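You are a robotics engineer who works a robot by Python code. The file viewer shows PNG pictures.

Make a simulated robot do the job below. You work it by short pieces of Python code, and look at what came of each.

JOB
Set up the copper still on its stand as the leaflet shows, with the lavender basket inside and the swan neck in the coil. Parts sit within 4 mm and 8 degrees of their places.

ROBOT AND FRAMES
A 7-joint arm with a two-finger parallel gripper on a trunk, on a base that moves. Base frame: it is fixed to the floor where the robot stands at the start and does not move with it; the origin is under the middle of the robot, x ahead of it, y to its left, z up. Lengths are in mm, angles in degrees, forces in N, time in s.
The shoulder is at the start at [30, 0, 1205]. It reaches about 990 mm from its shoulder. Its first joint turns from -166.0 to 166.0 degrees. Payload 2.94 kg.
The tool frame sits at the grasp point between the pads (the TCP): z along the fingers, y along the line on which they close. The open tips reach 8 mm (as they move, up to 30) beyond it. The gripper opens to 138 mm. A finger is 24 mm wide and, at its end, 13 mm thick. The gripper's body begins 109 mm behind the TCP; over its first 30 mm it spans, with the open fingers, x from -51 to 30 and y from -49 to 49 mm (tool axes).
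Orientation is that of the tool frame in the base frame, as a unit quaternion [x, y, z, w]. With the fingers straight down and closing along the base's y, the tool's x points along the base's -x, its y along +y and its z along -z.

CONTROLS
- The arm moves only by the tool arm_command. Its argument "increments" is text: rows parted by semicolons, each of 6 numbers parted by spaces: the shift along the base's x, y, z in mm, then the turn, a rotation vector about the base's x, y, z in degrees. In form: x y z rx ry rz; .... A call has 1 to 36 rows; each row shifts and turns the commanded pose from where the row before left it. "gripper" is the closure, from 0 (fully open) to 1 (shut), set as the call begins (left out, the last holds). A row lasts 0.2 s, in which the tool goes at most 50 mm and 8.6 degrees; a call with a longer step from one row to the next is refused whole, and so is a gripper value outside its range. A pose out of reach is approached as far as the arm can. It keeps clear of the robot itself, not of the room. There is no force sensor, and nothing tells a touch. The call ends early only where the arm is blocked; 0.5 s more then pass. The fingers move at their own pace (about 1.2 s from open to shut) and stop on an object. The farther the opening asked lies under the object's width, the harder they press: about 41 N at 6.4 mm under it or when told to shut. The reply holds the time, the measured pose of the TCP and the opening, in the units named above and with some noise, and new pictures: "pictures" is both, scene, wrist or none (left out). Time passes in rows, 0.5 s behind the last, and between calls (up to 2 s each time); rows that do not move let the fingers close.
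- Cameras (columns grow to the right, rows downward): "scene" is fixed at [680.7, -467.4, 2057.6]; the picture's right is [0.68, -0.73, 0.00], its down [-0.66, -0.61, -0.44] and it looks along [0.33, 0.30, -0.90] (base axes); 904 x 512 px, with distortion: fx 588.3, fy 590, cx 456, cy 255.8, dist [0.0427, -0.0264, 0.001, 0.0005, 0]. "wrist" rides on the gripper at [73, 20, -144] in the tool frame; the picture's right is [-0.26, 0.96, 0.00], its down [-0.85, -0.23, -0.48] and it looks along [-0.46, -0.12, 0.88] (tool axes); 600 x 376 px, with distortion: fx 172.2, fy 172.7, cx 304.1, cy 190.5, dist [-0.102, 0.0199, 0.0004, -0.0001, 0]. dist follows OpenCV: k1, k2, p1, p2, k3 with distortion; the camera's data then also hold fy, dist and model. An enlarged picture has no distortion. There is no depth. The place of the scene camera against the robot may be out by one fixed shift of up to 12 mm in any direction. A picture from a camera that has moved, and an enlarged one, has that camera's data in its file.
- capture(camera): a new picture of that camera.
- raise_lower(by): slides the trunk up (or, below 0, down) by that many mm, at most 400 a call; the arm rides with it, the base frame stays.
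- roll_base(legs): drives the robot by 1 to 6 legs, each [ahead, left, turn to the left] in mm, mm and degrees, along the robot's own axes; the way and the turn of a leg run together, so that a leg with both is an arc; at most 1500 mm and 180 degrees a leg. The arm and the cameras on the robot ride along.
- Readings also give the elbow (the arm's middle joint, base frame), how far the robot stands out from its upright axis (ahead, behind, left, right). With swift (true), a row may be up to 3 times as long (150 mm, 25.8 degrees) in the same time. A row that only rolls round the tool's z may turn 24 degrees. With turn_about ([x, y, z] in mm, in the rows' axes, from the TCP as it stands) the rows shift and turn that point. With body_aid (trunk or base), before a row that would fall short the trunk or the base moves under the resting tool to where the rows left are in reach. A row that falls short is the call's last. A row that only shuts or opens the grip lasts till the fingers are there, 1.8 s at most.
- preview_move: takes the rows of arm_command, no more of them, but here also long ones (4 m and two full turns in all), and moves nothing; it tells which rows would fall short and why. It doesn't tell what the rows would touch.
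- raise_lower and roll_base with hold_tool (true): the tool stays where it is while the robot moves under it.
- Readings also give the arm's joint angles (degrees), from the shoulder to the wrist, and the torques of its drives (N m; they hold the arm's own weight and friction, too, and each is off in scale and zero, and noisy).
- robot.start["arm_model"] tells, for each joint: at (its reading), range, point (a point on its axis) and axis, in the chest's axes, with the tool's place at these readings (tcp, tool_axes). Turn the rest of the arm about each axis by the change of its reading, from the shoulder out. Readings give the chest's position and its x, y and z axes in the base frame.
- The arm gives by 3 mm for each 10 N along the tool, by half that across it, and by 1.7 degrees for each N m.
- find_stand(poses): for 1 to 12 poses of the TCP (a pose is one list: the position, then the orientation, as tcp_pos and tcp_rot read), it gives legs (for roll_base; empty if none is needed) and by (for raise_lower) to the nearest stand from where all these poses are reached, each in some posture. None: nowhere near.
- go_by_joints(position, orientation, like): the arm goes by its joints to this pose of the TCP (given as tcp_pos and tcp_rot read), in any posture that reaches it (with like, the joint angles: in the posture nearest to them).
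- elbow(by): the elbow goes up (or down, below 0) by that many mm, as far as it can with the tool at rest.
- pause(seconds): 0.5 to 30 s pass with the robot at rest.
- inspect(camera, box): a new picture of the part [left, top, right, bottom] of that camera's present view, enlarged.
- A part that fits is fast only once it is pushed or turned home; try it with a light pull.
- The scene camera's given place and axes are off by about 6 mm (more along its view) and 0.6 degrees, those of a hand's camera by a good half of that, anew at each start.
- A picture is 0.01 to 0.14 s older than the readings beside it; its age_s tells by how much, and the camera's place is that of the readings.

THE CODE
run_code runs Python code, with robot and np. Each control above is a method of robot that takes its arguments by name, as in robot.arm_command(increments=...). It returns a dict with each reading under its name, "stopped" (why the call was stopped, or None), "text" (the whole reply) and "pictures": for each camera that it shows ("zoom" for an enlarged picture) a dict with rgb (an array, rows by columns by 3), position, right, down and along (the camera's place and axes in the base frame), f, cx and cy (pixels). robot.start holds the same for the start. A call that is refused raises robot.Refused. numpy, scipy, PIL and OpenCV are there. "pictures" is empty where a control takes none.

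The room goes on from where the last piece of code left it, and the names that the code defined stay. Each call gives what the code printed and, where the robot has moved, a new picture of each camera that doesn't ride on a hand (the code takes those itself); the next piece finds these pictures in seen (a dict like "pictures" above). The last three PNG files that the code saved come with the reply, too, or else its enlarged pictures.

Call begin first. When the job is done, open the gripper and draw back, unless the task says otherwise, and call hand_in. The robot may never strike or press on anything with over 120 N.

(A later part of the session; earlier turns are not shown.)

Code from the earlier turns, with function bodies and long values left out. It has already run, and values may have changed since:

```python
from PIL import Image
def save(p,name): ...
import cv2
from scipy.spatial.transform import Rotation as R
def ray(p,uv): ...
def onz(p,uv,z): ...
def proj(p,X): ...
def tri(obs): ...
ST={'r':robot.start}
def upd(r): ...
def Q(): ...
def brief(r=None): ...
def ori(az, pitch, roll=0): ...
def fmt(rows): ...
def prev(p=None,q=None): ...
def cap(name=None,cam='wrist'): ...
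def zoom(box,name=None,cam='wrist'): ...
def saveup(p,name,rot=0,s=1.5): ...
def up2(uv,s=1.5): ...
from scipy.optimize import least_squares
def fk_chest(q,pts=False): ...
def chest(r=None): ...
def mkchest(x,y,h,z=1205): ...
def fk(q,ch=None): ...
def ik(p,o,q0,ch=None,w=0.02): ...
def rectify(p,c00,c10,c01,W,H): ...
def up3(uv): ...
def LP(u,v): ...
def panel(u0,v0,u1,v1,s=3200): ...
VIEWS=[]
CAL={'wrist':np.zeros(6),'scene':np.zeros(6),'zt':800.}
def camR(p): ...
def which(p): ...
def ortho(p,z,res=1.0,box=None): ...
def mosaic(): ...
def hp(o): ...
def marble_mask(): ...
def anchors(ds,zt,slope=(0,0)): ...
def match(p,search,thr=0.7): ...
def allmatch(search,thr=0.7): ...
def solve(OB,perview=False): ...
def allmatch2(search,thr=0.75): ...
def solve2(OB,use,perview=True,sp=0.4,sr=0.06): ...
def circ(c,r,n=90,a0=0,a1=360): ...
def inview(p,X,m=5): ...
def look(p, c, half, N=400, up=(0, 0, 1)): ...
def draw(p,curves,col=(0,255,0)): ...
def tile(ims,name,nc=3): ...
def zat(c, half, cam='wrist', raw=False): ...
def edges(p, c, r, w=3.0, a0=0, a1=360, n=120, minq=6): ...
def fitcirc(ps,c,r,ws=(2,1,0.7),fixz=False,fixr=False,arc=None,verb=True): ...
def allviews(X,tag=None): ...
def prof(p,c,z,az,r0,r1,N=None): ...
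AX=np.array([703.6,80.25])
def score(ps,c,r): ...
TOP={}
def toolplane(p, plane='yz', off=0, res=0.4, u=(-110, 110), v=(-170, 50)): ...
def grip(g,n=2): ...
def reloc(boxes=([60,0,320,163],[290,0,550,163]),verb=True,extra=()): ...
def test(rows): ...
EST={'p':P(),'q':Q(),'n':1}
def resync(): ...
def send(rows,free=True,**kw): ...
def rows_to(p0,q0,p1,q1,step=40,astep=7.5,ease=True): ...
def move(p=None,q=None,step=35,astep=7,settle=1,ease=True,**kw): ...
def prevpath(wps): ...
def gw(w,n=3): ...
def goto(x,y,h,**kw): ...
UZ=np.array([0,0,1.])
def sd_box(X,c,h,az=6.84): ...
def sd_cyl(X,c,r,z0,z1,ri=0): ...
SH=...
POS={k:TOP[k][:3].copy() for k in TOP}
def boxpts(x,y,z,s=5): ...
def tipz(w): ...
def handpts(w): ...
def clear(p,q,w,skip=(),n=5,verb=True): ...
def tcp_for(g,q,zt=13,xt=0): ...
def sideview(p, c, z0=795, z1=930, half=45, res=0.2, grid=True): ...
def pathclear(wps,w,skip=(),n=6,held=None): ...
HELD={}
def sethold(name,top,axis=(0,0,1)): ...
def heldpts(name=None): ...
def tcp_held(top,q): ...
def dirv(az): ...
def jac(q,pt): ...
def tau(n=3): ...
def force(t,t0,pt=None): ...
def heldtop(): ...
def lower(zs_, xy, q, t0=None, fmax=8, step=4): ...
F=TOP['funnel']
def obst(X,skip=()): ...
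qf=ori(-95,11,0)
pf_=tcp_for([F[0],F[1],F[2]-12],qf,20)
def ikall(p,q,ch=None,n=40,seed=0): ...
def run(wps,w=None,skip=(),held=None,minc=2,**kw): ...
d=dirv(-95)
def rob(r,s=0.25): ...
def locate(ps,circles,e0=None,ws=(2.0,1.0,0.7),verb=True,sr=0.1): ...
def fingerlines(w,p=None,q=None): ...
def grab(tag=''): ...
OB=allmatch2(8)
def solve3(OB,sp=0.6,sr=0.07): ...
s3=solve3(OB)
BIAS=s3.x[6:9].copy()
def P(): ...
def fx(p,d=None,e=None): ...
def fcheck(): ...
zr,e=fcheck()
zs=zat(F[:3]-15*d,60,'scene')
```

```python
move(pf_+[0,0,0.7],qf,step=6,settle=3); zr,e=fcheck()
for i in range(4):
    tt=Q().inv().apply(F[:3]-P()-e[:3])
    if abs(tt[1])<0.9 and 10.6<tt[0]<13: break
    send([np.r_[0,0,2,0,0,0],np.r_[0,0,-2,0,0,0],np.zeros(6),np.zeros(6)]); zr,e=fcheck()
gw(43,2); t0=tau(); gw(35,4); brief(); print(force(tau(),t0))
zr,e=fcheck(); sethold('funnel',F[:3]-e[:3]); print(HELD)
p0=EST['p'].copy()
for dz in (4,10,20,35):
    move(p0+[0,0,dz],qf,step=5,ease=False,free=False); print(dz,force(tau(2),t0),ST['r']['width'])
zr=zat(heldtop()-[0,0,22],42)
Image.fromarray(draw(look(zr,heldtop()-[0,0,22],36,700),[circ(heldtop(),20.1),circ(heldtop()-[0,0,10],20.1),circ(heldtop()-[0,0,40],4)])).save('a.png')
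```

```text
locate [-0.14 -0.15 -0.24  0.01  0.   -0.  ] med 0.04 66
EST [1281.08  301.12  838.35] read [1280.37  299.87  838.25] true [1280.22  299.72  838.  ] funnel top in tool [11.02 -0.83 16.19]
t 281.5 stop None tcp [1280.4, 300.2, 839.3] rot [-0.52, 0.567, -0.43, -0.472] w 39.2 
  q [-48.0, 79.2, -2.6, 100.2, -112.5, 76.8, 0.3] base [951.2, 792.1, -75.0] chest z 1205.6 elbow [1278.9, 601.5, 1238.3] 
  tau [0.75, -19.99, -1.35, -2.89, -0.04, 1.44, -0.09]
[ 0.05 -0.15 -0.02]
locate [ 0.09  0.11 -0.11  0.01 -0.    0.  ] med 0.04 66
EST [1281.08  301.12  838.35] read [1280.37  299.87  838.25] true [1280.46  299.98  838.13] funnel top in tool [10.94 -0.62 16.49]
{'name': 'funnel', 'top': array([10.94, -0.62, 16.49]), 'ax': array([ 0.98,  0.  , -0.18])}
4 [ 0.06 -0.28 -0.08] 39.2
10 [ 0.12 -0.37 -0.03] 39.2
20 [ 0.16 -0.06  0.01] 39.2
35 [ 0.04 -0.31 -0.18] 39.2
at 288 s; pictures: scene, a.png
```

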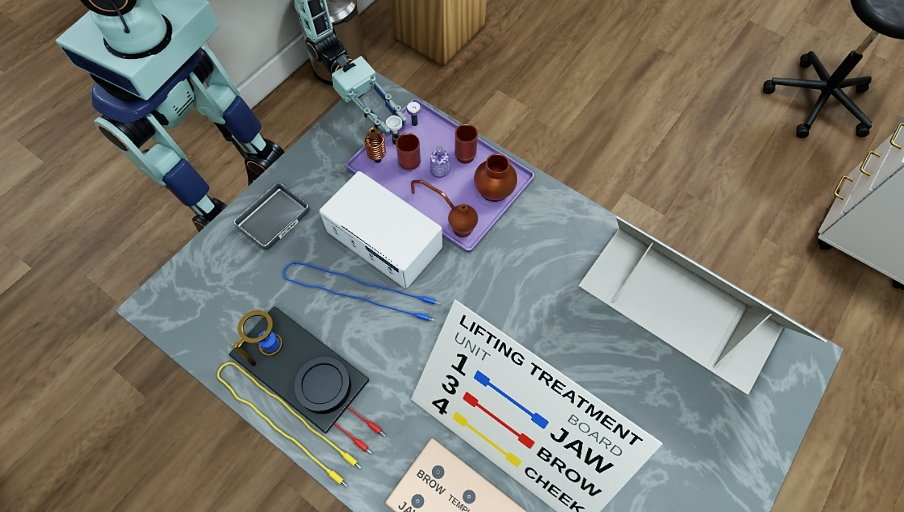

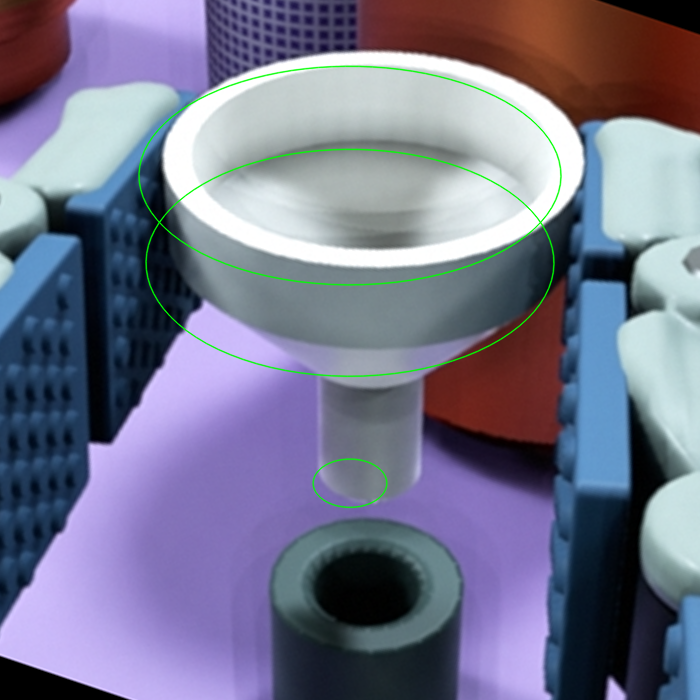

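```python
for v in VIEWS[:3]+VIEWS[-6:]:
    p=v['full']; print(v['q'].inv().apply(p['position']-v['tcp']), (v['q'].inv()*R.from_matrix(camR(p))).as_rotvec(degrees=True))
p=cap(); print('now',Q().inv().apply(p['position']-np.array(ST['r']['tcp_pos'])),(Q().inv()*R.from_matrix(camR(p))).as_rotvec(degrees=True))
brief(); print(EST)
z1=zat(heldtop()-[0,0,22],42,raw=True); print(z1['position'],p['position'])
```

```text
[  71.72   19.81 -144.39] [-19.73 -25.99 102.73]
[  71.35   19.83 -143.95] [-19.87 -25.99 102.8 ]
[  73.12   18.17 -143.85] [-19.97 -26.05 102.62]
[  72.65   18.89 -144.67] [-19.89 -26.04 102.67]
[  73.39   19.01 -143.58] [-19.81 -26.07 102.72]
[  73.     19.13 -144.64] [-19.9  -25.89 102.68]
[  73.25   20.48 -143.66] [-19.99 -26.14 102.81]
[  72.66   21.4  -143.25] [-19.68 -26.14 102.65]
[  70.86   19.71 -144.66] [-19.93 -26.11 102.62]
now [  73.86   20.5  -143.51] [-20.09 -26.03 102.9 ]
t 287.6 stop None tcp [1281.9, 302.6, 873.6] rot [-0.521, 0.566, -0.431, -0.471] w 39.2 
  q [-48.3, 73.8, -2.9, 104.9, -112.3, 76.3, -0.3] base [951.2, 792.1, -75.0] chest z 1205.6 elbow [1277.0, 604.9, 1269.5] 
  tau [0.69, -19.96, -1.41, -3.2, -0.05, 1.43, -0.09]
{'p': array([1281.08,  301.12,  873.35]), 'q': Rotation.from_matrix(array([[-0.02, -1.  , -0.09],
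                            [-0.19,  0.09, -0.98],
                            [ 0.98,  0.  , -0.19]])), 'n': 7}
[1272.6  431.3  972.7] [1272.6  431.3  972.7]
at 288 s; pictures: 609_zoom.png
```

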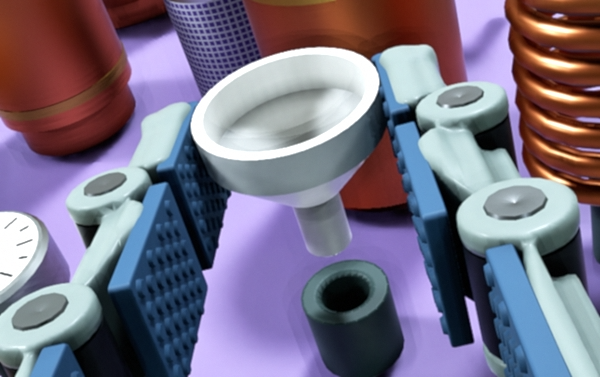

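```python
_mp=np.mean([v['q'].inv().apply(v['full']['position']-v['tcp']-(BIAS*0)) for v in VIEWS],0)
_mr=R.concatenate([v['q'].inv()*R.from_matrix(camR(v['full'])) for v in VIEWS]).mean(); print(_mp,_mr.as_matrix().T)
MP=_mp+_mr.apply(CAL['wrist'][:3]); MR=_mr*R.from_rotvec(np.radians(CAL['wrist'][3:]))
def toolof(pf):
    q=R.from_matrix(camR(pf))*MR.inv(); return pf['position']-q.apply(MP),q
def frame(ax):
    ax=ax/np.linalg.norm(ax);u=np.cross([0,1,0],ax) if abs(ax[1])<0.9 else np.cross([1,0,0],ax);u/=np.linalg.norm(u);return u,np.cross(ax,u),ax
def mkcurve(spec,top,ax,campos):
    # spec: ('c',r,z,arc) a circle, or ('s',r0,z0,r1,z1,side) an outline; returns local points in the frame of the axis
    u,v,a=frame(ax);dv=campos-top;az=np.arctan2(dv@v,dv@u);dist=np.hypot(dv@v,dv@u)
    if spec[0]=='c':
        _,r_,z,arc=spec[:4];arc=arc or (0,360);t=az+np.radians(np.linspace(arc[0],arc[1],max(8,int((arc[1]-arc[0])/5))))
        return np.stack([r_*np.cos(t),r_*np.sin(t),np.full(len(t),float(z))],1)
    _,r0,z0,r1,z1,side=spec[:6];n=max(6,int(abs(z1-z0)));rr=np.linspace(r0,r1,n);zz=np.linspace(z0,z1,n)
    k=(r1-r0)/(z1-z0);t=az+side*np.arccos(np.clip((rr+k*(dv@a-zz))/dist,-1,1))
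    return np.stack([rr*np.cos(t),rr*np.sin(t),zz],1)
def place(L,top,ax):
    u,v,a=frame(ax); return top+L[:,:1]*u+L[:,1:2]*v+L[:,2:]*a
def edges3(p,X,w,minq=5):
    if 'blur' not in p: p['blur']=cv2.GaussianBlur(np.asarray(p['rgb']).astype(np.float32),(0,0),0.8)
    im=p['blur'];uv=proj(p,X);T=np.gradient(uv,axis=0);T/=np.linalg.norm(T,axis=1)[:,None]+1e-9;Nn=np.stack([T[:,1],-T[:,0]],1)
    sc=p['f']/((X-p['position'])@p['along']).mean();W=max(2.0,w*sc);s=np.arange(-W,W+.01,0.25)
    pts=(uv[:,None,:]+s[None,:,None]*Nn[:,None,:]).astype(np.float32)
    val=cv2.remap(im,pts[...,0],pts[...,1],cv2.INTER_CUBIC,borderMode=cv2.BORDER_REPLICATE)
    g=cv2.GaussianBlur(np.linalg.norm(np.gradient(val,axis=1),axis=2)*4,(7,1),1.5);j=g.argmax(1);H,Wd=im.shape[:2]
    ok=(j>0)&(j<len(s)-1)&(g.max(1)>minq)&(uv[:,0]>3)&(uv[:,0]<Wd-4)&(uv[:,1]>3)&(uv[:,1]<H-4)
    return ok,pts[np.arange(len(X)),j].astype(float),Nn,sc
def jfit(items,ws=(2.5,1.2,0.7,0.5),hp_=(1.0,1.0),ep=0.6,e0=None,bodies=None,verb=True):
    # items: (picture, owner, spec); owner 'held', a key of bodies {key:(top,ax,sp,stilt)}, or a fixed centre (x,y,z)
    bodies=bodies or {};keys=list(bodies);wr=[p for p,_,_ in items if not p.get('fixed')]
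    x=np.zeros(11+5*len(keys)); 
    if e0 is not None: x[:6]=e0
    def state(x):
        cams={id(p):fx(p,e=x[:6]) for p,_,_ in items};S={}
        if wr:
            tp,tq=toolof(cams[id(wr[0])]);S['tool']=(tp,tq)
            if HELD:
                u,v,a=frame(HELD['ax']);ax=a+np.radians(x[9])*u+np.radians(x[10])*v;S['local']=(HELD['top']+x[6:9],ax/np.linalg.norm(ax));S['held']=(tp+tq.apply(S['local'][0]),tq.apply(S['local'][1]))
        for i,k in enumerate(keys):
            y=x[11+5*i:16+5*i];u,v,a=frame(np.array(bodies[k][1],float));ax=a+np.radians(y[3])*u+np.radians(y[4])*v;S[k]=(np.array(bodies[k][0],float)+y[:3],ax/np.linalg.norm(ax))
        return cams,S
    own=lambda S,o:S[o] if isinstance(o,str) else (np.array(o[:3],float),UZ)
    sg=np.r_[[ep]*3,[0.08]*3,np.ones(3)*hp_[0],[hp_[1]]*2]
    for k in keys: sg=np.r_[sg,np.ones(3)*bodies[k][2],[bodies[k][3]]*2]
    for p,_,_ in items:
        if 'blur' not in p: p['blur']=cv2.GaussianBlur(np.asarray(p['rgb']).astype(np.float32),(0,0),0.8)
    for w_ in ws:
        cams,S=state(x);D=[]
        for p,o,spec in items:
            c=cams[id(p)];top,ax=own(S,o);L=mkcurve(spec,top,ax,c['position']);ok,pt,Nn,sc=edges3(c,place(L,top,ax),w_)
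            D.append((p,o,L[ok],pt[ok],Nn[ok],sc))
        def res(x):
            cams,S=state(x); return [((proj(cams[id(p)],place(L,*own(S,o)))-pt)*Nn).sum(1)/sc if len(L) else np.zeros(0) for p,o,L,pt,Nn,sc in D]
        s=least_squares(lambda x:np.r_[0.5*rob(np.concatenate(res(x)),max(0.2,w_/3)),x/sg*.25],x);x=s.x
    cams,S=state(x);S['e']=x[:6];S['cams']=cams
    S['curves']={id(p):[] for p,_,_ in items}
    for p,o,spec in items: top,ax=own(S,o);S['curves'][id(p)].append(place(mkcurve(spec,top,ax,cams[id(p)]['position']),top,ax))
    if verb:
        print('fit e',x[:6],'res',[(len(r_),round(float(np.median(r_)),2)) if len(r_) else 0 for r_ in res(x)])
        for k in ['held']+keys:
            if k in S: print('  ',k,S[k][0],'tilt deg',np.degrees(S[k][1][:2]))
        if 'local' in S: print('   in hand',S['local'][0],S['local'][1],'| tool',S['tool'][0],'EST',EST['p'])
    return S
def show(S,p,c,half,N=600,extra=()): return draw(look(S['cams'][id(p)],c,half,N),S['curves'][id(p)]+list(extra))
HELD['top']=np.array([12.0,0.3,16.5])
S=jfit([(z1,'held',('c',20.1,0,None)),(z1,'held',('s',20.1,-1,20.1,-9,1)),(z1,'held',('s',20.1,-1,20.1,-9,-1)),(z1,'held',('s',5.5,-30,5.5,-39,1)),(z1,'held',('s',5.5,-30,5.5,-39,-1))],hp_=(1.5,0.7))
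tp=S['held'][0]
tile([show(S,z1,tp-[0,0,22],30,700,[circ(tp-[0,0,40],5.5)]),sideview(S['cams'][id(z1)],tp,tp[2]-55,tp[2]+15,35,0.1)],'a.png',2)
```

```text
[  72.59   19.55 -144.3 ] [[-0.26  0.97  0.  ]
 [-0.85 -0.23 -0.48]
 [-0.46 -0.12  0.88]]
fit e [ 0.  0.  0.  0.  0. -0.] res [(72, -0.01), (6, -0.04), (8, -0.03), (9, 0.01), (7, -0.35)]
   held [1278.76  282.92  881.44] tilt deg [-0.01  0.09]
   in hand [11.39  0.27 16.87] [ 0.98  0.   -0.19] | tool [1280.67  301.52  873.4 ] EST [1281.08  301.12  873.35]
at 288 s; pictures: a.png
```

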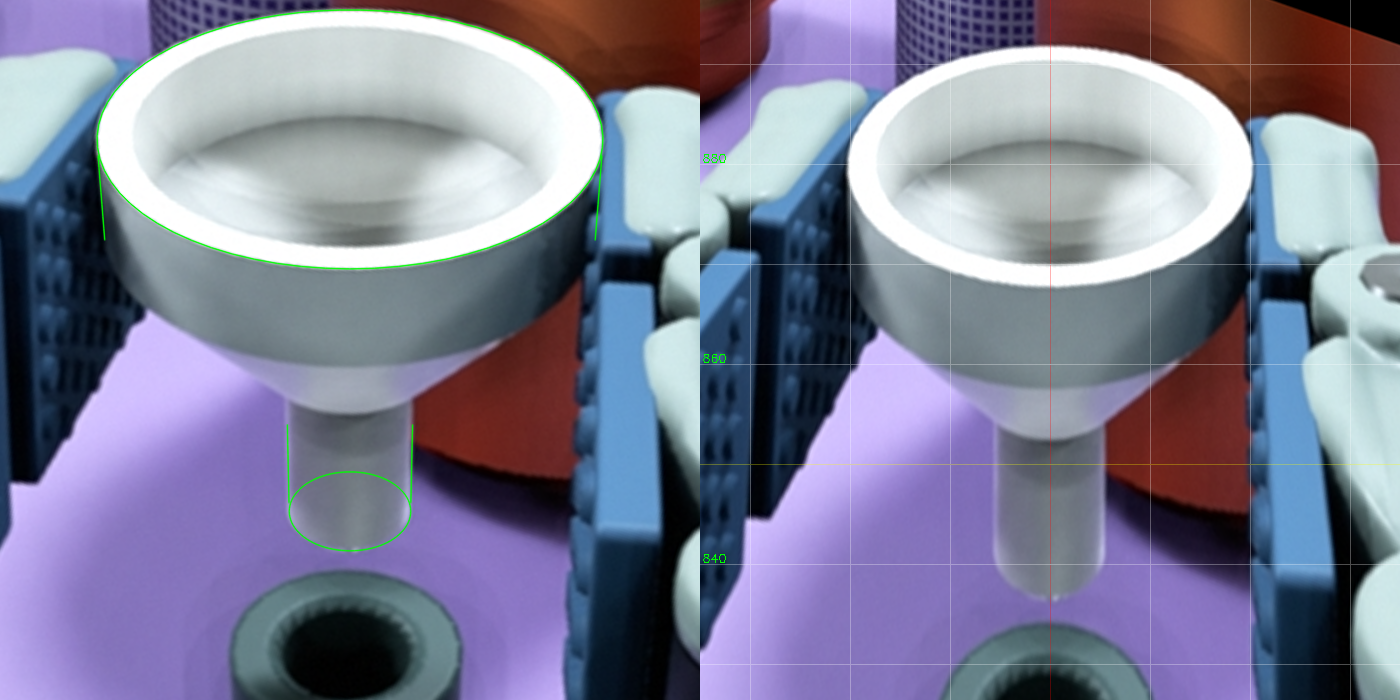

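```python
HELD['top'],HELD['ax']=S['local']
SH['funnel']=[(20.1,0,-10),(14,-10,-17),(9,-17,-24),(5.5,-24,-40)]
def upright(q):
    # the orientation nearest to q with the held part's axis upright
    a=q.apply(HELD['ax']);c=np.cross(a,UZ);return R.from_rotvec(c)*q
qf2=upright(ori(-135,11,0)); d2=dirv(-135); BT=POS['bottle']
ZT=918.3
w=[(EST['p']+[0,0,140],qf),(np.array([1050,260,1030.]),ori(-110,11,0)),(tcp_held([*BT[:2],1030],qf2)-75*d2,qf2),(tcp_held([*BT[:2],ZT+20],qf2)-75*d2,qf2)]
run(w,39,['funnel'],heldpts(),step=28)
run([(tcp_held([*BT[:2],ZT],qf2)-75*d2,qf2),(tcp_held([*BT[:2],ZT],qf2)-60*d2,qf2)],39,['funnel'],heldpts(),step=8,settle=3)
pathclear([(tcp_held([*BT[:2],ZT],qf2),qf2)],39,['funnel'],held=heldpts(),n=12)
def fun_items(z):
    return [(z,'held',('c',20.1,0,(-100,100))),(z,'held',('s',5.5,-30,5.5,-39,1)),(z,'held',('s',5.5,-30,5.5,-39,-1))]
z1=zat([*AX,895]-25*d2,65,raw=True)
S=jfit(fun_items(z1)+[(z1,(*AX,935.7),('c',34,0,(100,260))),(z1,(*AX,935.7),('c',34,-6,(-80,80)))],hp_=(0.3,0.3))
Image.fromarray(show(S,z1,[*AX,895]-25*d2,60,800,[circ(BT,9.5)])).save('a.png')
```

```text
path [(15.6, 'fing', 'coil'), (20.6, 'held', 'ring'), (21.4, 'fing', 'therm'), (28.2, 'held', 'cup'), (28.9, 'held', 'coil'), (30.2, 'fing', 'ring')]
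t 296.4 stop None tcp [769.7, 145.9, 931.8] rot [-0.297, 0.712, -0.244, -0.588] w 39.2 
  q [-5.1, 69.1, -23.0, 106.0, -125.1, 57.8, 7.2] base [951.2, 792.1, -75.0] chest z 1204.5 elbow [1065.7, 435.4, 1304.3] 
  tau [0.81, -19.74, -3.41, -4.21, 0.17, 1.48, -0.1]
path [(12.7, 'held', 'ring'), (20.5, 'fing', 'ring'), (39.6, 'held', 'bottle'), (48.0, 'fing', 'bottle'), (50.7, 'body', 'box'), (61.1, 'body', 'scrap')]
t 299.2 stop None tcp [759.6, 136.9, 911.7] rot [-0.297, 0.712, -0.244, -0.588] w 39.2 
  q [-3.5, 72.6, -22.9, 101.9, -125.2, 57.2, 7.1] base [951.2, 792.1, -75.0] chest z 1204.5 elbow [1058.8, 424.0, 1281.3] 
  tau [0.51, -20.79, -3.61, -4.13, 0.1, 1.46, -0.1]
path [(3.3, 'fing', 'ring'), (3.5, 'held', 'bottle'), (11.4, 'held', 'ring'), (20.2, 'fing', 'bottle'), (22.4, 'fing', 'post'), (27.4, 'held', 'post')]
fit e [ 0.66 -0.44  0.32 -0.03  0.01  0.05] res [(40, -0.0), (9, -0.08), (9, 0.24), (29, -0.0), (31, -0.02)]
   held [745.93 121.76 918.75] tilt deg [-0.12 -0.05]
   in hand [11.42  0.16 16.88] [ 0.98  0.   -0.19] | tool [759.25 134.93 910.73] EST [759.72 135.12 910.33]
at 299 s; pictures: scene, a.png
```

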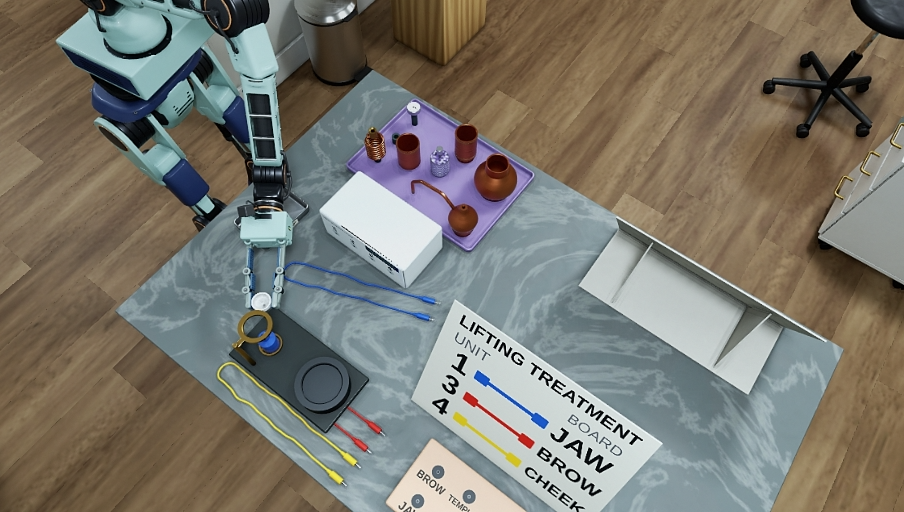

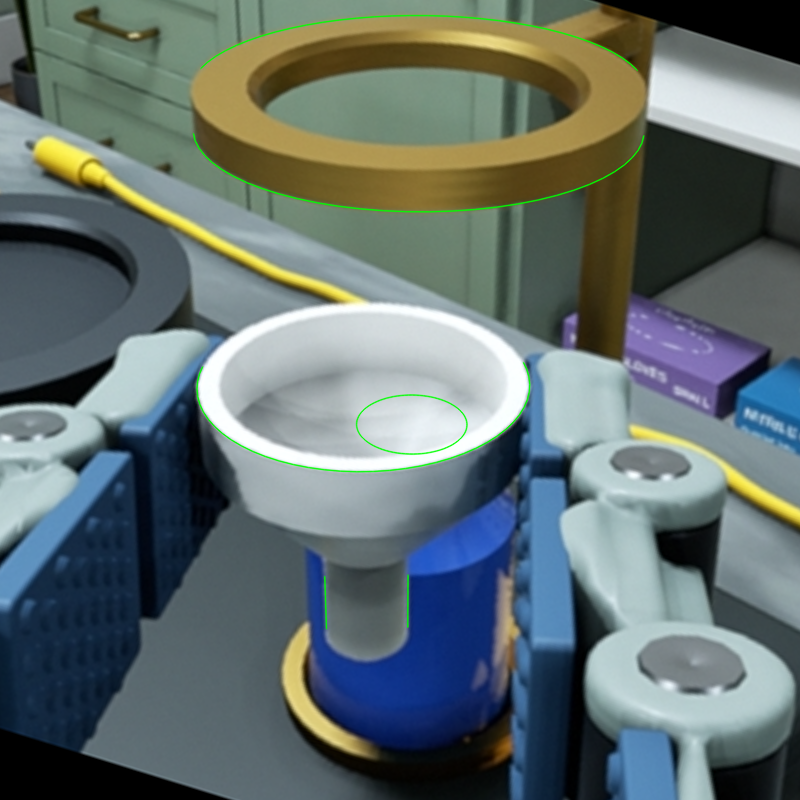

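```python
t0=tau()
move(tcp_held([*BT[:2],ZT],qf2)-22*d2,qf2,step=10,ease=False); print(force(tau(2),t0))
move(tcp_held([*BT[:2],ZT],qf2),qf2,step=8,ease=False,settle=2); print(force(tau(2),t0))
def fun_check(name='a.png'):
    z1=zat([*AX,895],55,raw=True); zs=zat([*AX,900],50,'scene')
    S=jfit(fun_items(z1)+[(z1,(*AX,935.7),('c',34,0,(100,260))),(z1,(*AX,935.7),('c',34,-6,(-80,80))),(z1,'bot',('c',19,-18.2,(-70,70))),(z1,'bot',('s',9.5,-1,9.5,-8,1)),(z1,'bot',('s',9.5,-1,9.5,-8,-1)),
      (zs,'bot',('c',19,-18.2,(-80,80))),(zs,'held',('c',20.1,0,(110,250)))],hp_=(0.5,0.3),bodies={'bot':(BT,UZ,0.5,0.05)},ws=(1.8,1,.6,.5))
    tip=S['held'][0]-40*S['held'][1]; print('tip - mouth',tip-S['bot'][0])
    tile([show(S,z1,[*AX,895],50,650,[circ(BT,9.5)]),show(S,zs,[*AX,900],45,650)],name,2); return S
S=fun_check()
```

```text
[ 0.22  0.71 -0.05]
[0.82 1.77 0.11]
fit e [-0.27  0.37 -0.02  0.01  0.02 -0.02] res [(9, 0.01), (8, -0.11), (6, 0.03), (29, -0.01), (31, -0.06), (26, 0.0), (7, 0.22), (6, -0.17), (28, -0.0), (28, -0.0)]
   held [704.5   78.84 918.64] tilt deg [-0.03 -0.08]
   bot [703.89  79.29 874.75] tilt deg [0. 0.]
   in hand [11.43  0.08 16.99] [ 0.98  0.   -0.19] | tool [717.94  92.05 910.62] EST [717.52  92.58 910.32]
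tip - mouth [ 0.63 -0.39  3.89]
at 303 s; pictures: scene, a.png
```

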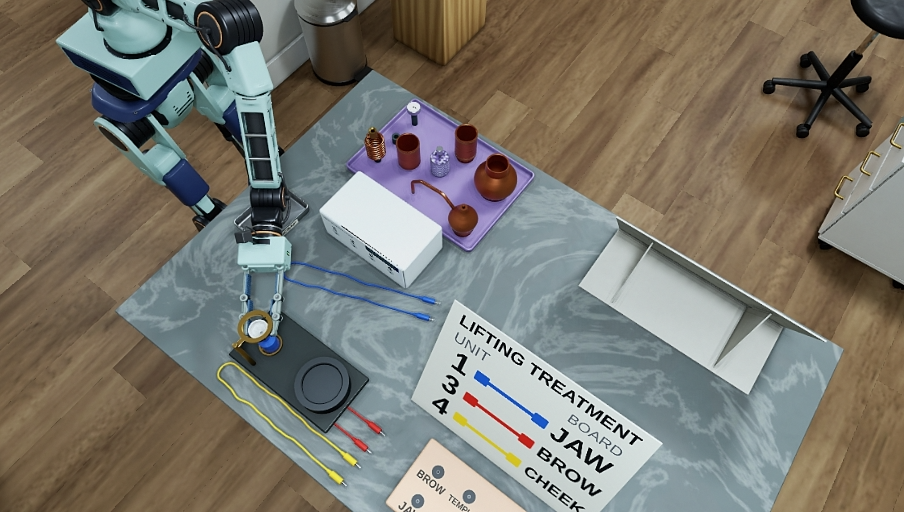

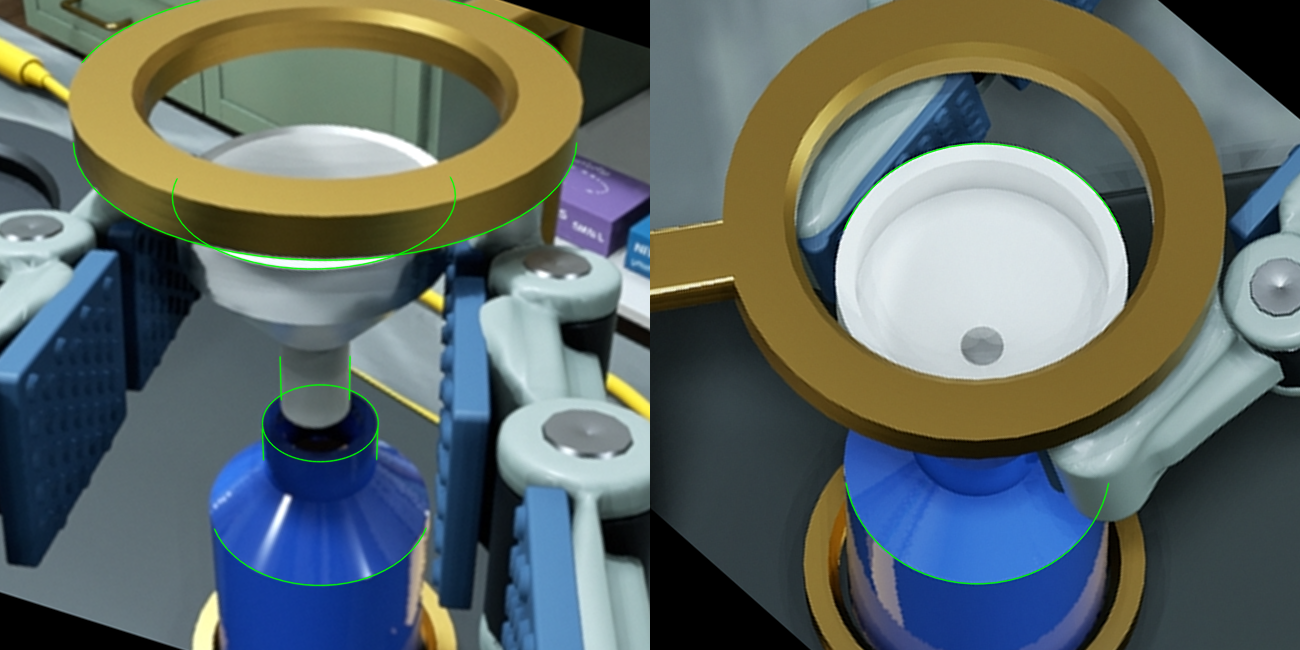

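```python
t0=lower([915.5,912,908,904,901,899,897.5],BT[:2],qf2,t0=tau(),fmax=2.5)
S=fun_check()
```

```text
z 915.5 top read [705.09  80.27 916.04] F [ 0.02  0.15 -0.03] w 39.2
z 912 top read [702.99  79.47 912.84] F [-0.02 -0.06 -0.03] w 39.2
z 908 top read [704.89  80.17 908.54] F [0.01 0.05 0.01] w 39.2
z 904 top read [704.19  80.87 904.34] F [-0.08 -0.25 -0.05] w 39.2
z 901 top read [704.09  79.47 901.24] F [-0.1   0.   -0.11] w 39.2
z 899 top read [704.29  80.37 898.44] F [0.21 0.41 0.06] w 39.2
z 897.5 top read [703.79  78.47 897.34] F [-0.24 -0.39  0.02] w 39.2
fit e [ 0.2  -0.04 -0.74  0.03 -0.02  0.01] res [(40, -0.0), (5, -0.31), 0, (30, 0.0), (31, -0.01), (14, 0.01), (7, 0.16), (7, -0.07), (23, -0.0), (28, -0.04)]
   held [703.18  78.8  897.93] tilt deg [ 0.05 -0.07]
   bot [703.86  79.26 874.8 ] tilt deg [0. 0.]
   in hand [11.32  0.15 17.  ] [ 0.98  0.   -0.19] | tool [716.67  91.94 890.01] EST [717.32  92.45 889.48]
tip - mouth [ -0.72  -0.41 -16.87]
at 312 s; pictures: scene, a.png
```

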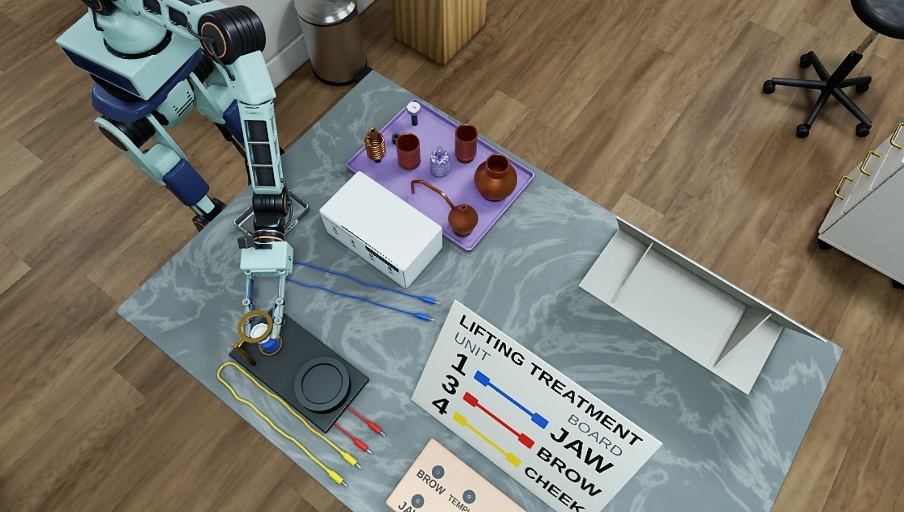

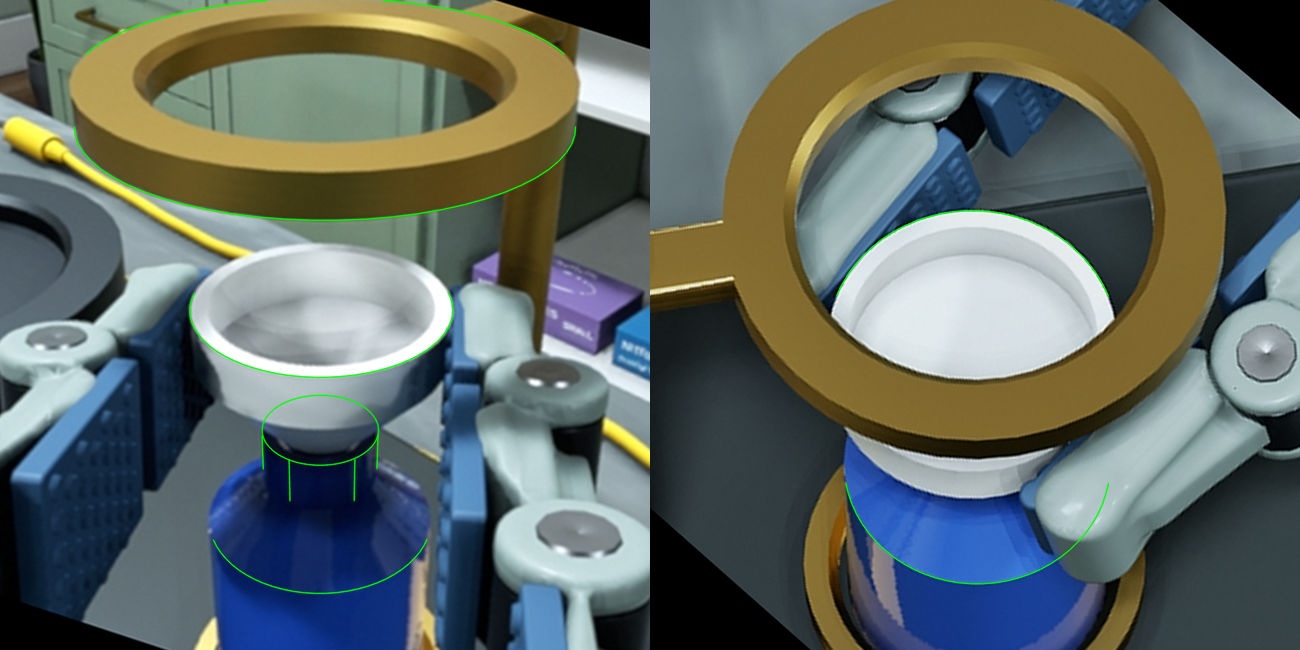

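```python
t0=lower([896.3,895.1],BT[:2],qf2,t0=t0,fmax=0.8)
gw(43,3); gw(52,3); HELD.clear(); POS['funnel']=np.array([*BT[:2],896.5])
p0=EST['p'].copy()
run([(p0-70*d2,qf2)],52,step=10,settle=3)
z1=zat([*AX,880],70,raw=True); zs=zat([*AX,890],50,'scene')
def stand_items(z1): return [(z1,(*AX,935.7),('c',34,0,(100,260))),(z1,(*AX,935.7),('c',34,-6,(-80,80)))]
S=jfit(stand_items(z1)+[(z1,'fun',('c',20.1,0,None)),(z1,'fun',('c',20.1,-10,(-70,70))),(z1,'bot',('c',19,-18.2,(-70,70))),(zs,'bot',('c',19,-18.2,(-80,80))),(zs,'fun',('c',20.1,0,(110,250)))],bodies={'bot':(BT,UZ,0.5,0.05),'fun':(POS['funnel'],UZ,1.5,2)})
tile([show(S,z1,[*AX,880],65,650,[circ(BT,9.5)]),show(S,zs,[*AX,890],45,650)],'a.png',2)
```

```text
z 896.3 top read [702.56  79.72 898.26] F [-0.08 -0.15  1.01] w 39.2
touch
path [(5.6, 'fing', 'funnel'), (11.9, 'fing', 'bottle'), (27.8, 'fing', 'ring'), (34.4, 'fing', 'post'), (40.8, 'body', 'scrap')]
t 317.5 stop None tcp [767.3, 142.6, 889.3] rot [-0.293, 0.713, -0.241, -0.589] w 52.4 
  q [-4.2, 75.7, -22.0, 100.3, -122.9, 58.5, 7.4] base [951.2, 792.1, -75.0] chest z 1204.5 elbow [1061.8, 420.2, 1266.5] 
  tau [0.7, -20.23, -3.57, -3.7, 0.13, 1.38, -0.1]
fit e [ 0.03  0.38  0.26 -0.    0.04 -0.01] res [(29, -0.09), (31, -0.0), (55, -0.07), (28, 0.04), (28, -0.01), (32, -0.0), (28, -0.02)]
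   bot [703.95  79.2  874.91] tilt deg [ 0. -0.]
   fun [703.95  78.74 897.99] tilt deg [ 0.36 -0.52]
at 318 s; pictures: scene, a.png
```

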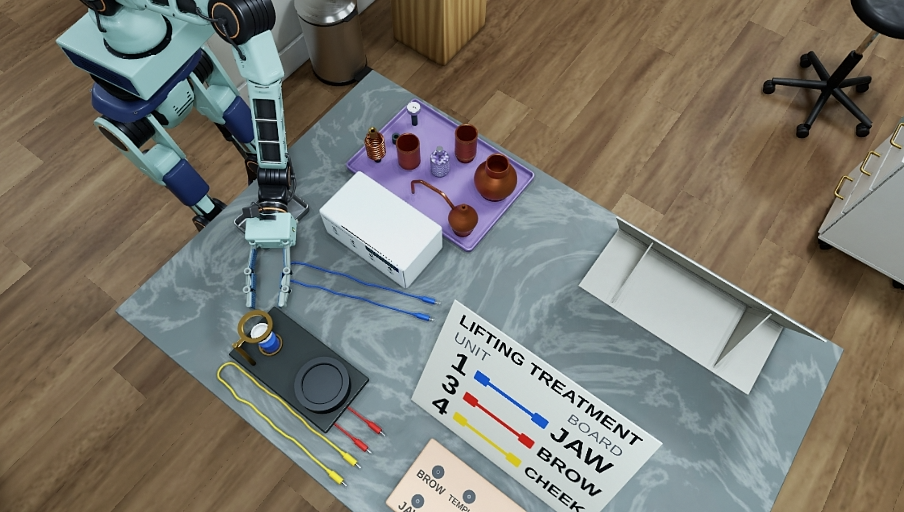

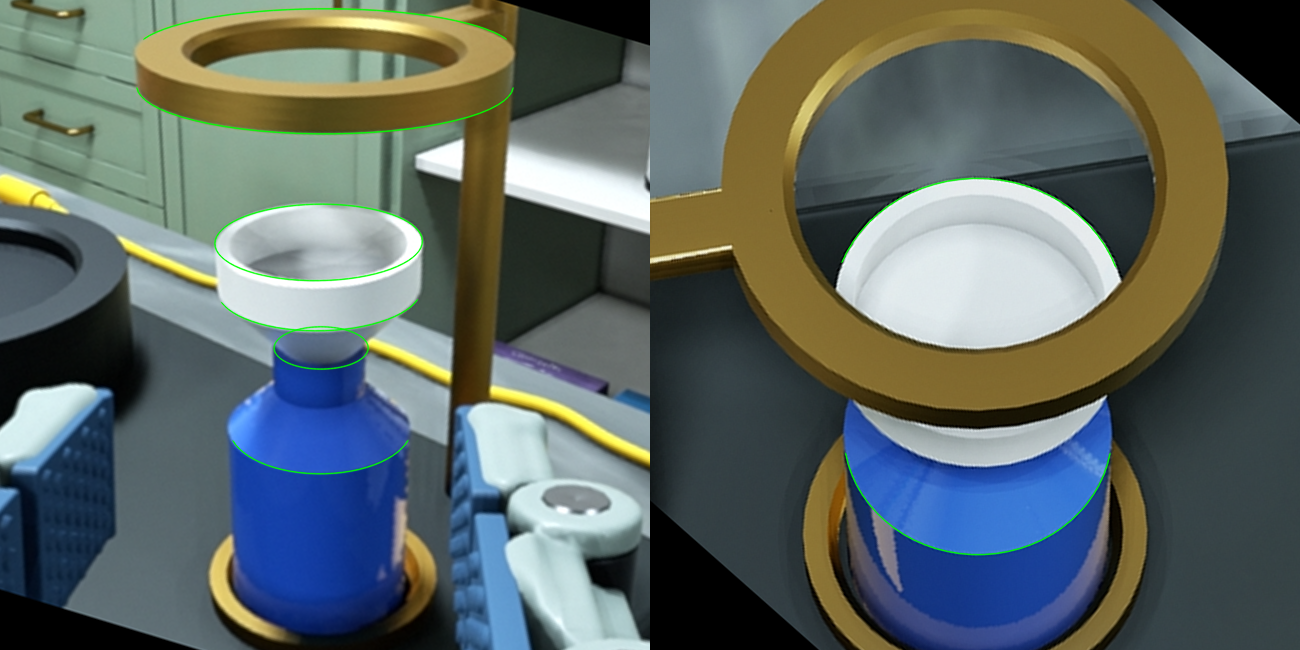

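```python
POS['funnel']=S['fun'][0].copy(); POS['bottle']=S['bot'][0].copy()
run([(EST['p']+[30,30,130],qf2),(np.array([1050,230,1200.]),ori(-110,30,0))],52)
def byjoints(p,q,like):
    s,e=ik(np.array(p,float),q,like); print('target',s,e)
    r=upd(robot.go_by_joints(position=[float(x) for x in p],orientation=[float(x) for x in q.as_quat()],like=[float(x) for x in s])); upd(robot.pause(seconds=0.5)); resync(); brief()
try: byjoints([1100,230,1180],ori(-90,55,180),[-20,15,-5,115,0,25,10])
except robot.Refused as ex: print('refused',ex)
C=TOP['cup']
for az in (-70,-83,-95):
    q=ori(az,55,180); print(az); clear(tcp_for([C[0],C[1],866],q,16,-2),q,72,['cup'],n=4); clear(tcp_for([C[0],C[1],866],q,16,-2),q,59,['cup'],n=4)
q=ori(-128,55,180); clear(tcp_for([*AX,993],q,16,-2),q,72,['cup'],n=4)
```

```text
path [(37.1, 'fing', 'ring'), (50.0, 'body', 'box'), (52.1, 'fing', 'funnel'), (60.4, 'body', 'scrap'), (94.5, 'wrist', 'box'), (110.0, 'fing', 'box')]
t 322.0 stop None tcp [1050.8, 229.7, 1202.3] rot [-0.496, 0.709, -0.289, -0.41] w 52.4 
  q [-32.5, 8.1, -19.7, 126.5, -92.6, 38.4, -55.1] base [951.2, 792.1, -75.0] chest z 1204.5 elbow [1011.9, 700.5, 1555.7] 
  tau [0.33, -11.47, -0.19, -9.04, -0.75, 0.77, -0.06]
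target [-22.26   8.9  -18.43 112.82 -19.07  26.77  34.54] 0.012294881196727484
t 324.9 stop None tcp [1099.9, 229.5, 1180.7] rot [0.675, 0.673, -0.212, 0.215] w 52.4 
  q [-24.2, 8.9, -20.5, 113.1, -18.6, 26.5, 34.5] base [951.2, 792.1, -75.0] chest z 1204.5 elbow [1003.2, 687.5, 1555.9] 
  tau [0.6, -12.94, -0.05, -9.76, -0.26, -0.72, -0.1]
-70
[(11.4, 'fing', 'coil'), (29.4, 'body', 'coil'), (34.9, 'fing', 'trayrim'), (44.4, 'fing', 'therm')]
[(9.9, 'fing', 'coil'), (29.4, 'body', 'coil'), (33.8, 'fing', 'trayrim'), (43.8, 'fing', 'tray')]
-83
[(3.6, 'fing', 'coil'), (33.0, 'body', 'coil'), (34.9, 'fing', 'trayrim'), (39.0, 'fing', 'basket')]
[(3.2, 'fing', 'coil'), (33.0, 'body', 'coil'), (33.8, 'fing', 'trayrim'), (37.7, 'fing', 'basket')]
-95
[(-3.8, 'fing', 'coil'), (31.0, 'fing', 'basket'), (34.9, 'fing', 'trayrim'), (39.4, 'body', 'coil')]
[(-3.1, 'fing', 'coil'), (30.2, 'fing', 'basket'), (33.8, 'fing', 'trayrim'), (39.4, 'body', 'coil')]
[(39.3, 'fing', 'ring'), (45.6, 'fing', 'post'), (78.4, 'fing', 'funnel'), (103.3, 'fing', 'bottle')]
at 325 s; pictures: scene
```

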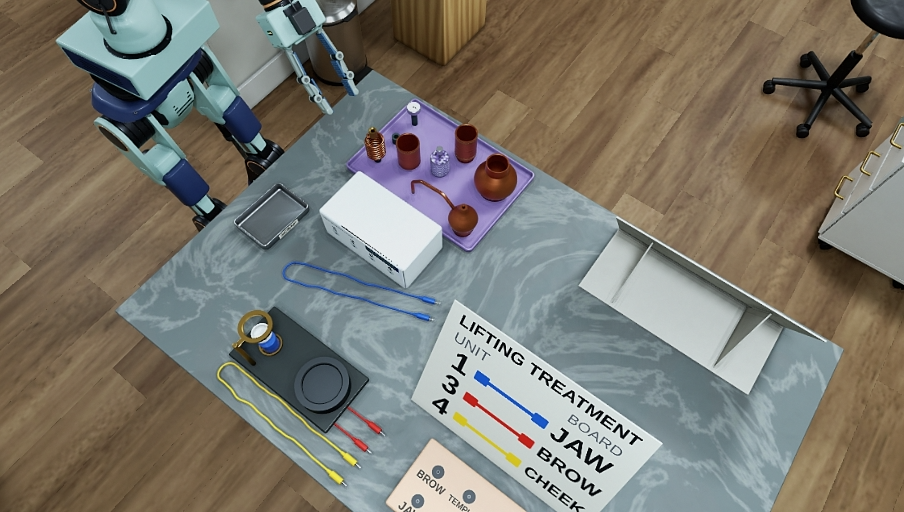

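```python
def verify(keys,name='a.png',fit=True):
    ims=[]
    for k in keys:
        c=POS[k];zs=zat(c-[0,0,20],max(45,TOP[k][3]*1.8),'scene')
        if fit:
            x=fitcirc([zs],c,TOP[k][3],ws=(1.5,.8,.6),fixz=True,fixr=True,arc=(80,280),verb=False); print(k,'shift',x[:2]-c[:2])
        ims.append(draw(look(zs,c-[0,0,20],max(42,TOP[k][3]*1.7),450),[circ(c,TOP[k][3])]))
    if name: tile(ims,name,min(3,len(ims)))
    return ims
qc=ori(-60,60,180); pc=tcp_for([C[0],C[1],866],qc,16,-2)
gw(72)
run([(pc+[0,0,150],qc),(pc+[0,0,60],qc)],72,step=25,settle=2)
ims=verify(['cup','coil'],None)
z1=zat(C[:3]-[0,0,30],60)
tile(ims+[draw(look(z1,C[:3]-[0,0,30],55,450),[circ(C,C[3])])],'a.png',3)
pathclear([(pc,qc)],72)
```

```text
path [(24.8, 'fing', 'cup'), (52.6, 'fing', 'coil'), (70.8, 'fing', 'basket'), (71.0, 'fing', 'therm'), (114.9, 'fing', 'box')]
t 330.3 stop None tcp [1249.4, 217.9, 939.2] rot [0.481, 0.838, -0.131, 0.223] w 72.6 
  q [-11.1, 41.8, 2.2, 105.6, -6.7, 2.7, 3.7] base [951.2, 792.1, -75.0] chest z 1204.5 elbow [1075.5, 526.9, 1451.8] 
  tau [0.56, -20.58, 0.39, -7.28, -0.07, -0.86, -0.1]
cup shift [-0.05 -0.07]
coil shift [-0.15 -1.43]
path [(6.1, 'fing', 'cup'), (24.2, 'fing', 'coil'), (35.4, 'fing', 'trayrim'), (35.5, 'body', 'coil'), (53.9, 'fing', 'basket'), (54.6, 'fing', 'therm')]
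at 330 s; pictures: scene, a.png
```

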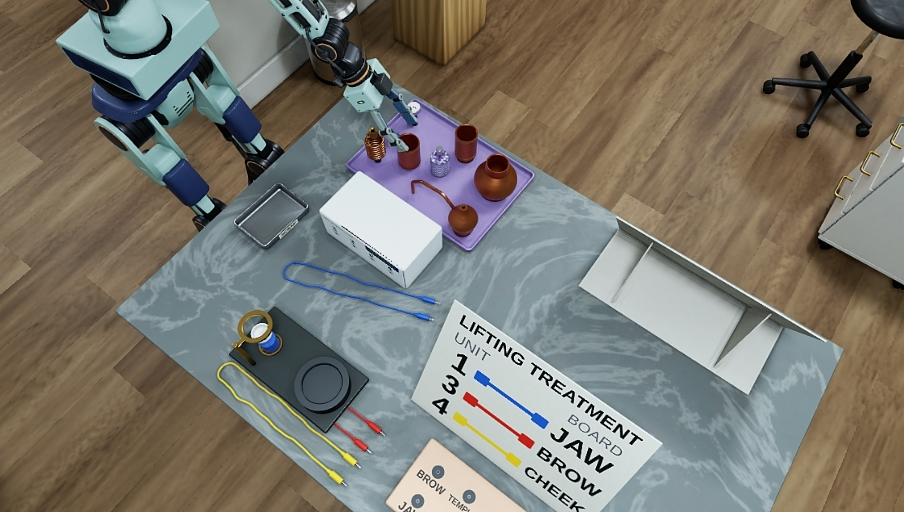

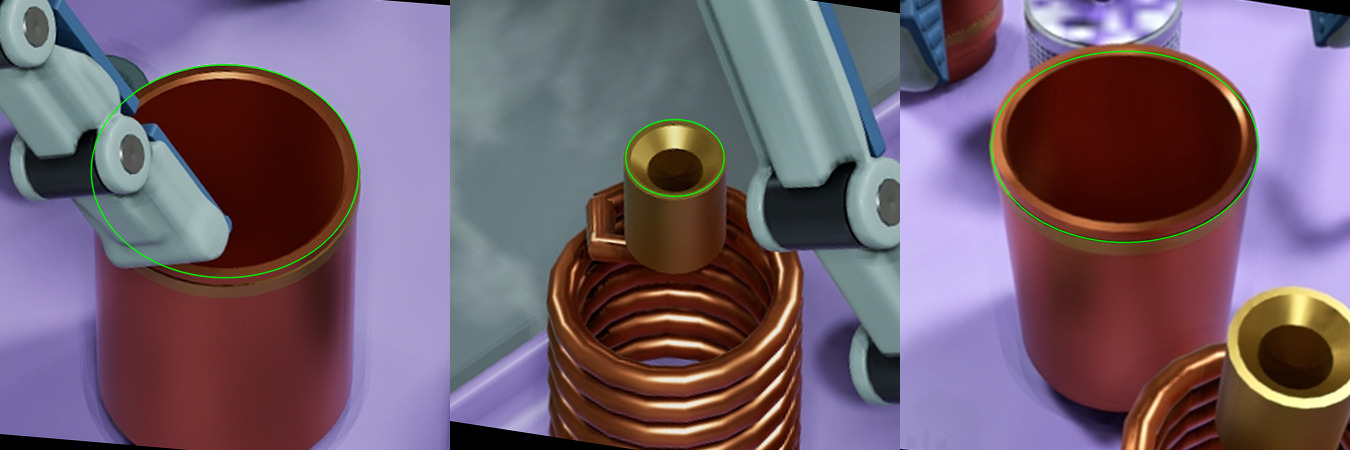

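```python
move(pc+[0,0,20],qc,step=15); move(pc,qc,step=8,settle=2)
ims=verify(['cup'],None)
gw(63,2); t0=tau(); gw(52,4); print(ST['r']['width'],force(tau(),t0))
ims+=verify(['cup'],None)
HELD.update(name='cup',top=EST['q'].inv().apply(C[:3]-EST['p']),ax=Q().inv().apply(UZ)); HELD['top'][1]=0
p0=EST['p'].copy(); move(p0+[0,0,10],qc,step=4,ease=False,free=False); print(force(tau(),t0))
run([(p0+[0,0,150],qc)],step=20,settle=2)
z1=zat(heldtop()-[0,0,42],62,raw=True); tp=toolof(fx(z1)); tp=tp[0]+tp[1].apply(HELD['top'])
ims.append(draw(look(fx(z1),tp-[0,0,42],55,450),[circ(tp,29.2),circ(tp-[0,0,83],23)]))
tile(ims,'a.png',3)
```

```text
cup shift [-0.01 -0.09]
57.6 [-0.59  0.3   3.17]
cup shift [0.21 0.02]
[-0.14  0.3  -1.02]
t 341.7 stop None tcp [1251.2, 218.0, 1029.2] rot [0.484, 0.836, -0.129, 0.223] w 57.6 
  q [-9.0, 31.6, 4.9, 104.8, -5.8, 13.9, 2.8] base [951.2, 792.1, -75.0] chest z 1204.5 elbow [1050.3, 567.1, 1491.9] 
  tau [0.63, -19.5, 0.59, -9.24, -0.03, -1.04, -0.09]
at 342 s; pictures: scene, a.png
```

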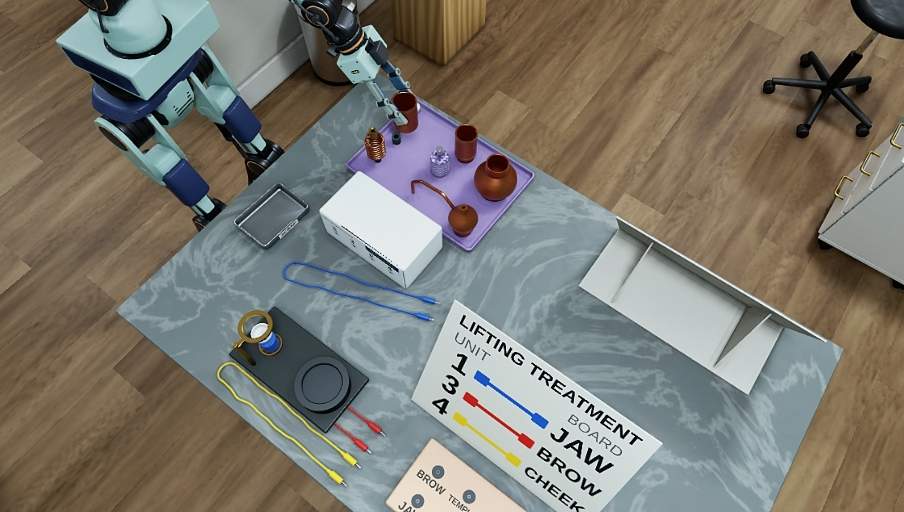

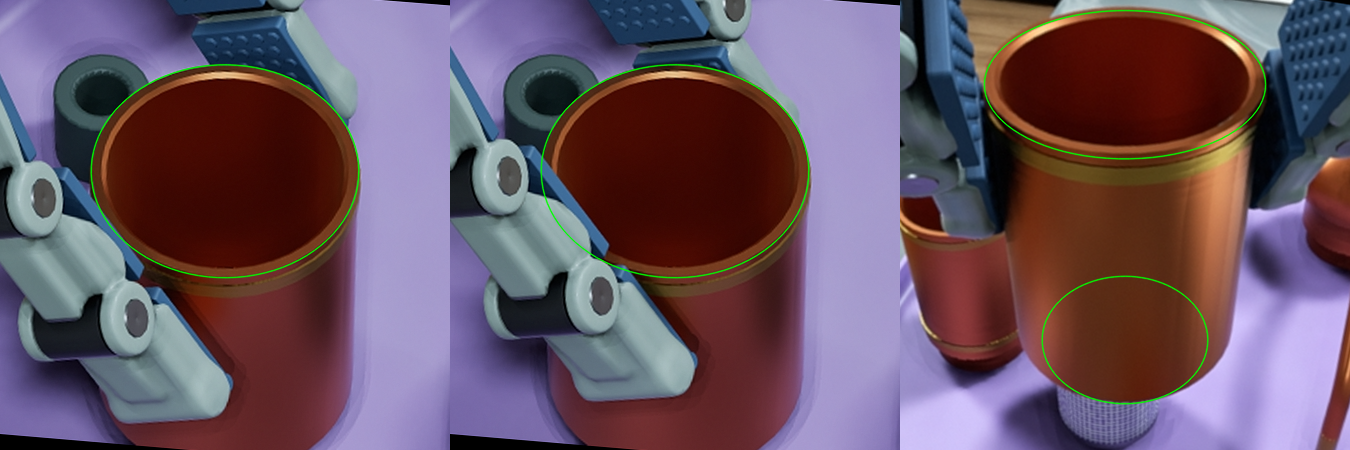

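```python
qc2=upright(ori(-115,60,180)); SH['cup']=[(29.5,0,-77),(23,-77,-83)]
run([(tcp_held([1000,220,1080],ori(-90,60,180)),ori(-90,60,180)),(tcp_held([*AX,1080],qc2),qc2)],58,['cup'],heldpts(),step=28)
run([(tcp_held([*AX,1030],qc2),qc2)],58,['cup'],heldpts(),step=12,settle=3)
z1=zat([*AX,975],75,raw=True); zs=zat([*AX,985],65,'scene')
tp=toolof(fx(z1)); tp=tp[0]+tp[1].apply(HELD['top'])
cs=[circ(tp,29.2),circ(tp-[0,0,76],29),circ(tp-[0,0,83],23),circ([*AX,935.7],34),circ([*AX,935.7],25.75)]
tile([draw(look(fx(z1),[*AX,975],68,700),cs),draw(look(zs,[*AX,985],60,700),cs)],'a.png',2)
```

```text
path [(49.9, 'held', 'coil'), (57.3, 'held', 'post'), (61.3, 'held', 'ring'), (66.7, 'held', 'box'), (90.0, 'held', 'basket'), (94.6, 'fing', 'coil')]
t 347.8 stop None tcp [707.6, 89.9, 1073.9] rot [0.815, 0.519, -0.215, 0.14] w 57.6 
  q [29.8, 41.4, -7.5, 78.6, 4.4, 30.7, 2.7] base [951.2, 792.1, -75.0] chest z 1204.9 elbow [888.4, 508.9, 1455.4] 
  tau [0.54, -24.03, -0.45, -10.54, -0.06, -1.03, -0.11]
path [(11.3, 'held', 'ring'), (19.3, 'held', 'post'), (49.0, 'held', 'funnel'), (55.5, 'fing', 'post'), (57.0, 'fing', 'ring'), (73.1, 'held', 'bottle')]
t 349.9 stop None tcp [707.8, 90.9, 1023.3] rot [0.815, 0.519, -0.216, 0.139] w 57.6 
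  q [30.1, 45.2, -7.0, 80.4, 4.8, 24.9, 2.5] base [951.2, 792.1, -75.0] chest z 1204.9 elbow [881.3, 497.5, 1437.2] 
  tau [0.69, -24.32, -0.66, -10.38, -0.04, -0.92, -0.1]
at 350 s; pictures: scene, a.png
```

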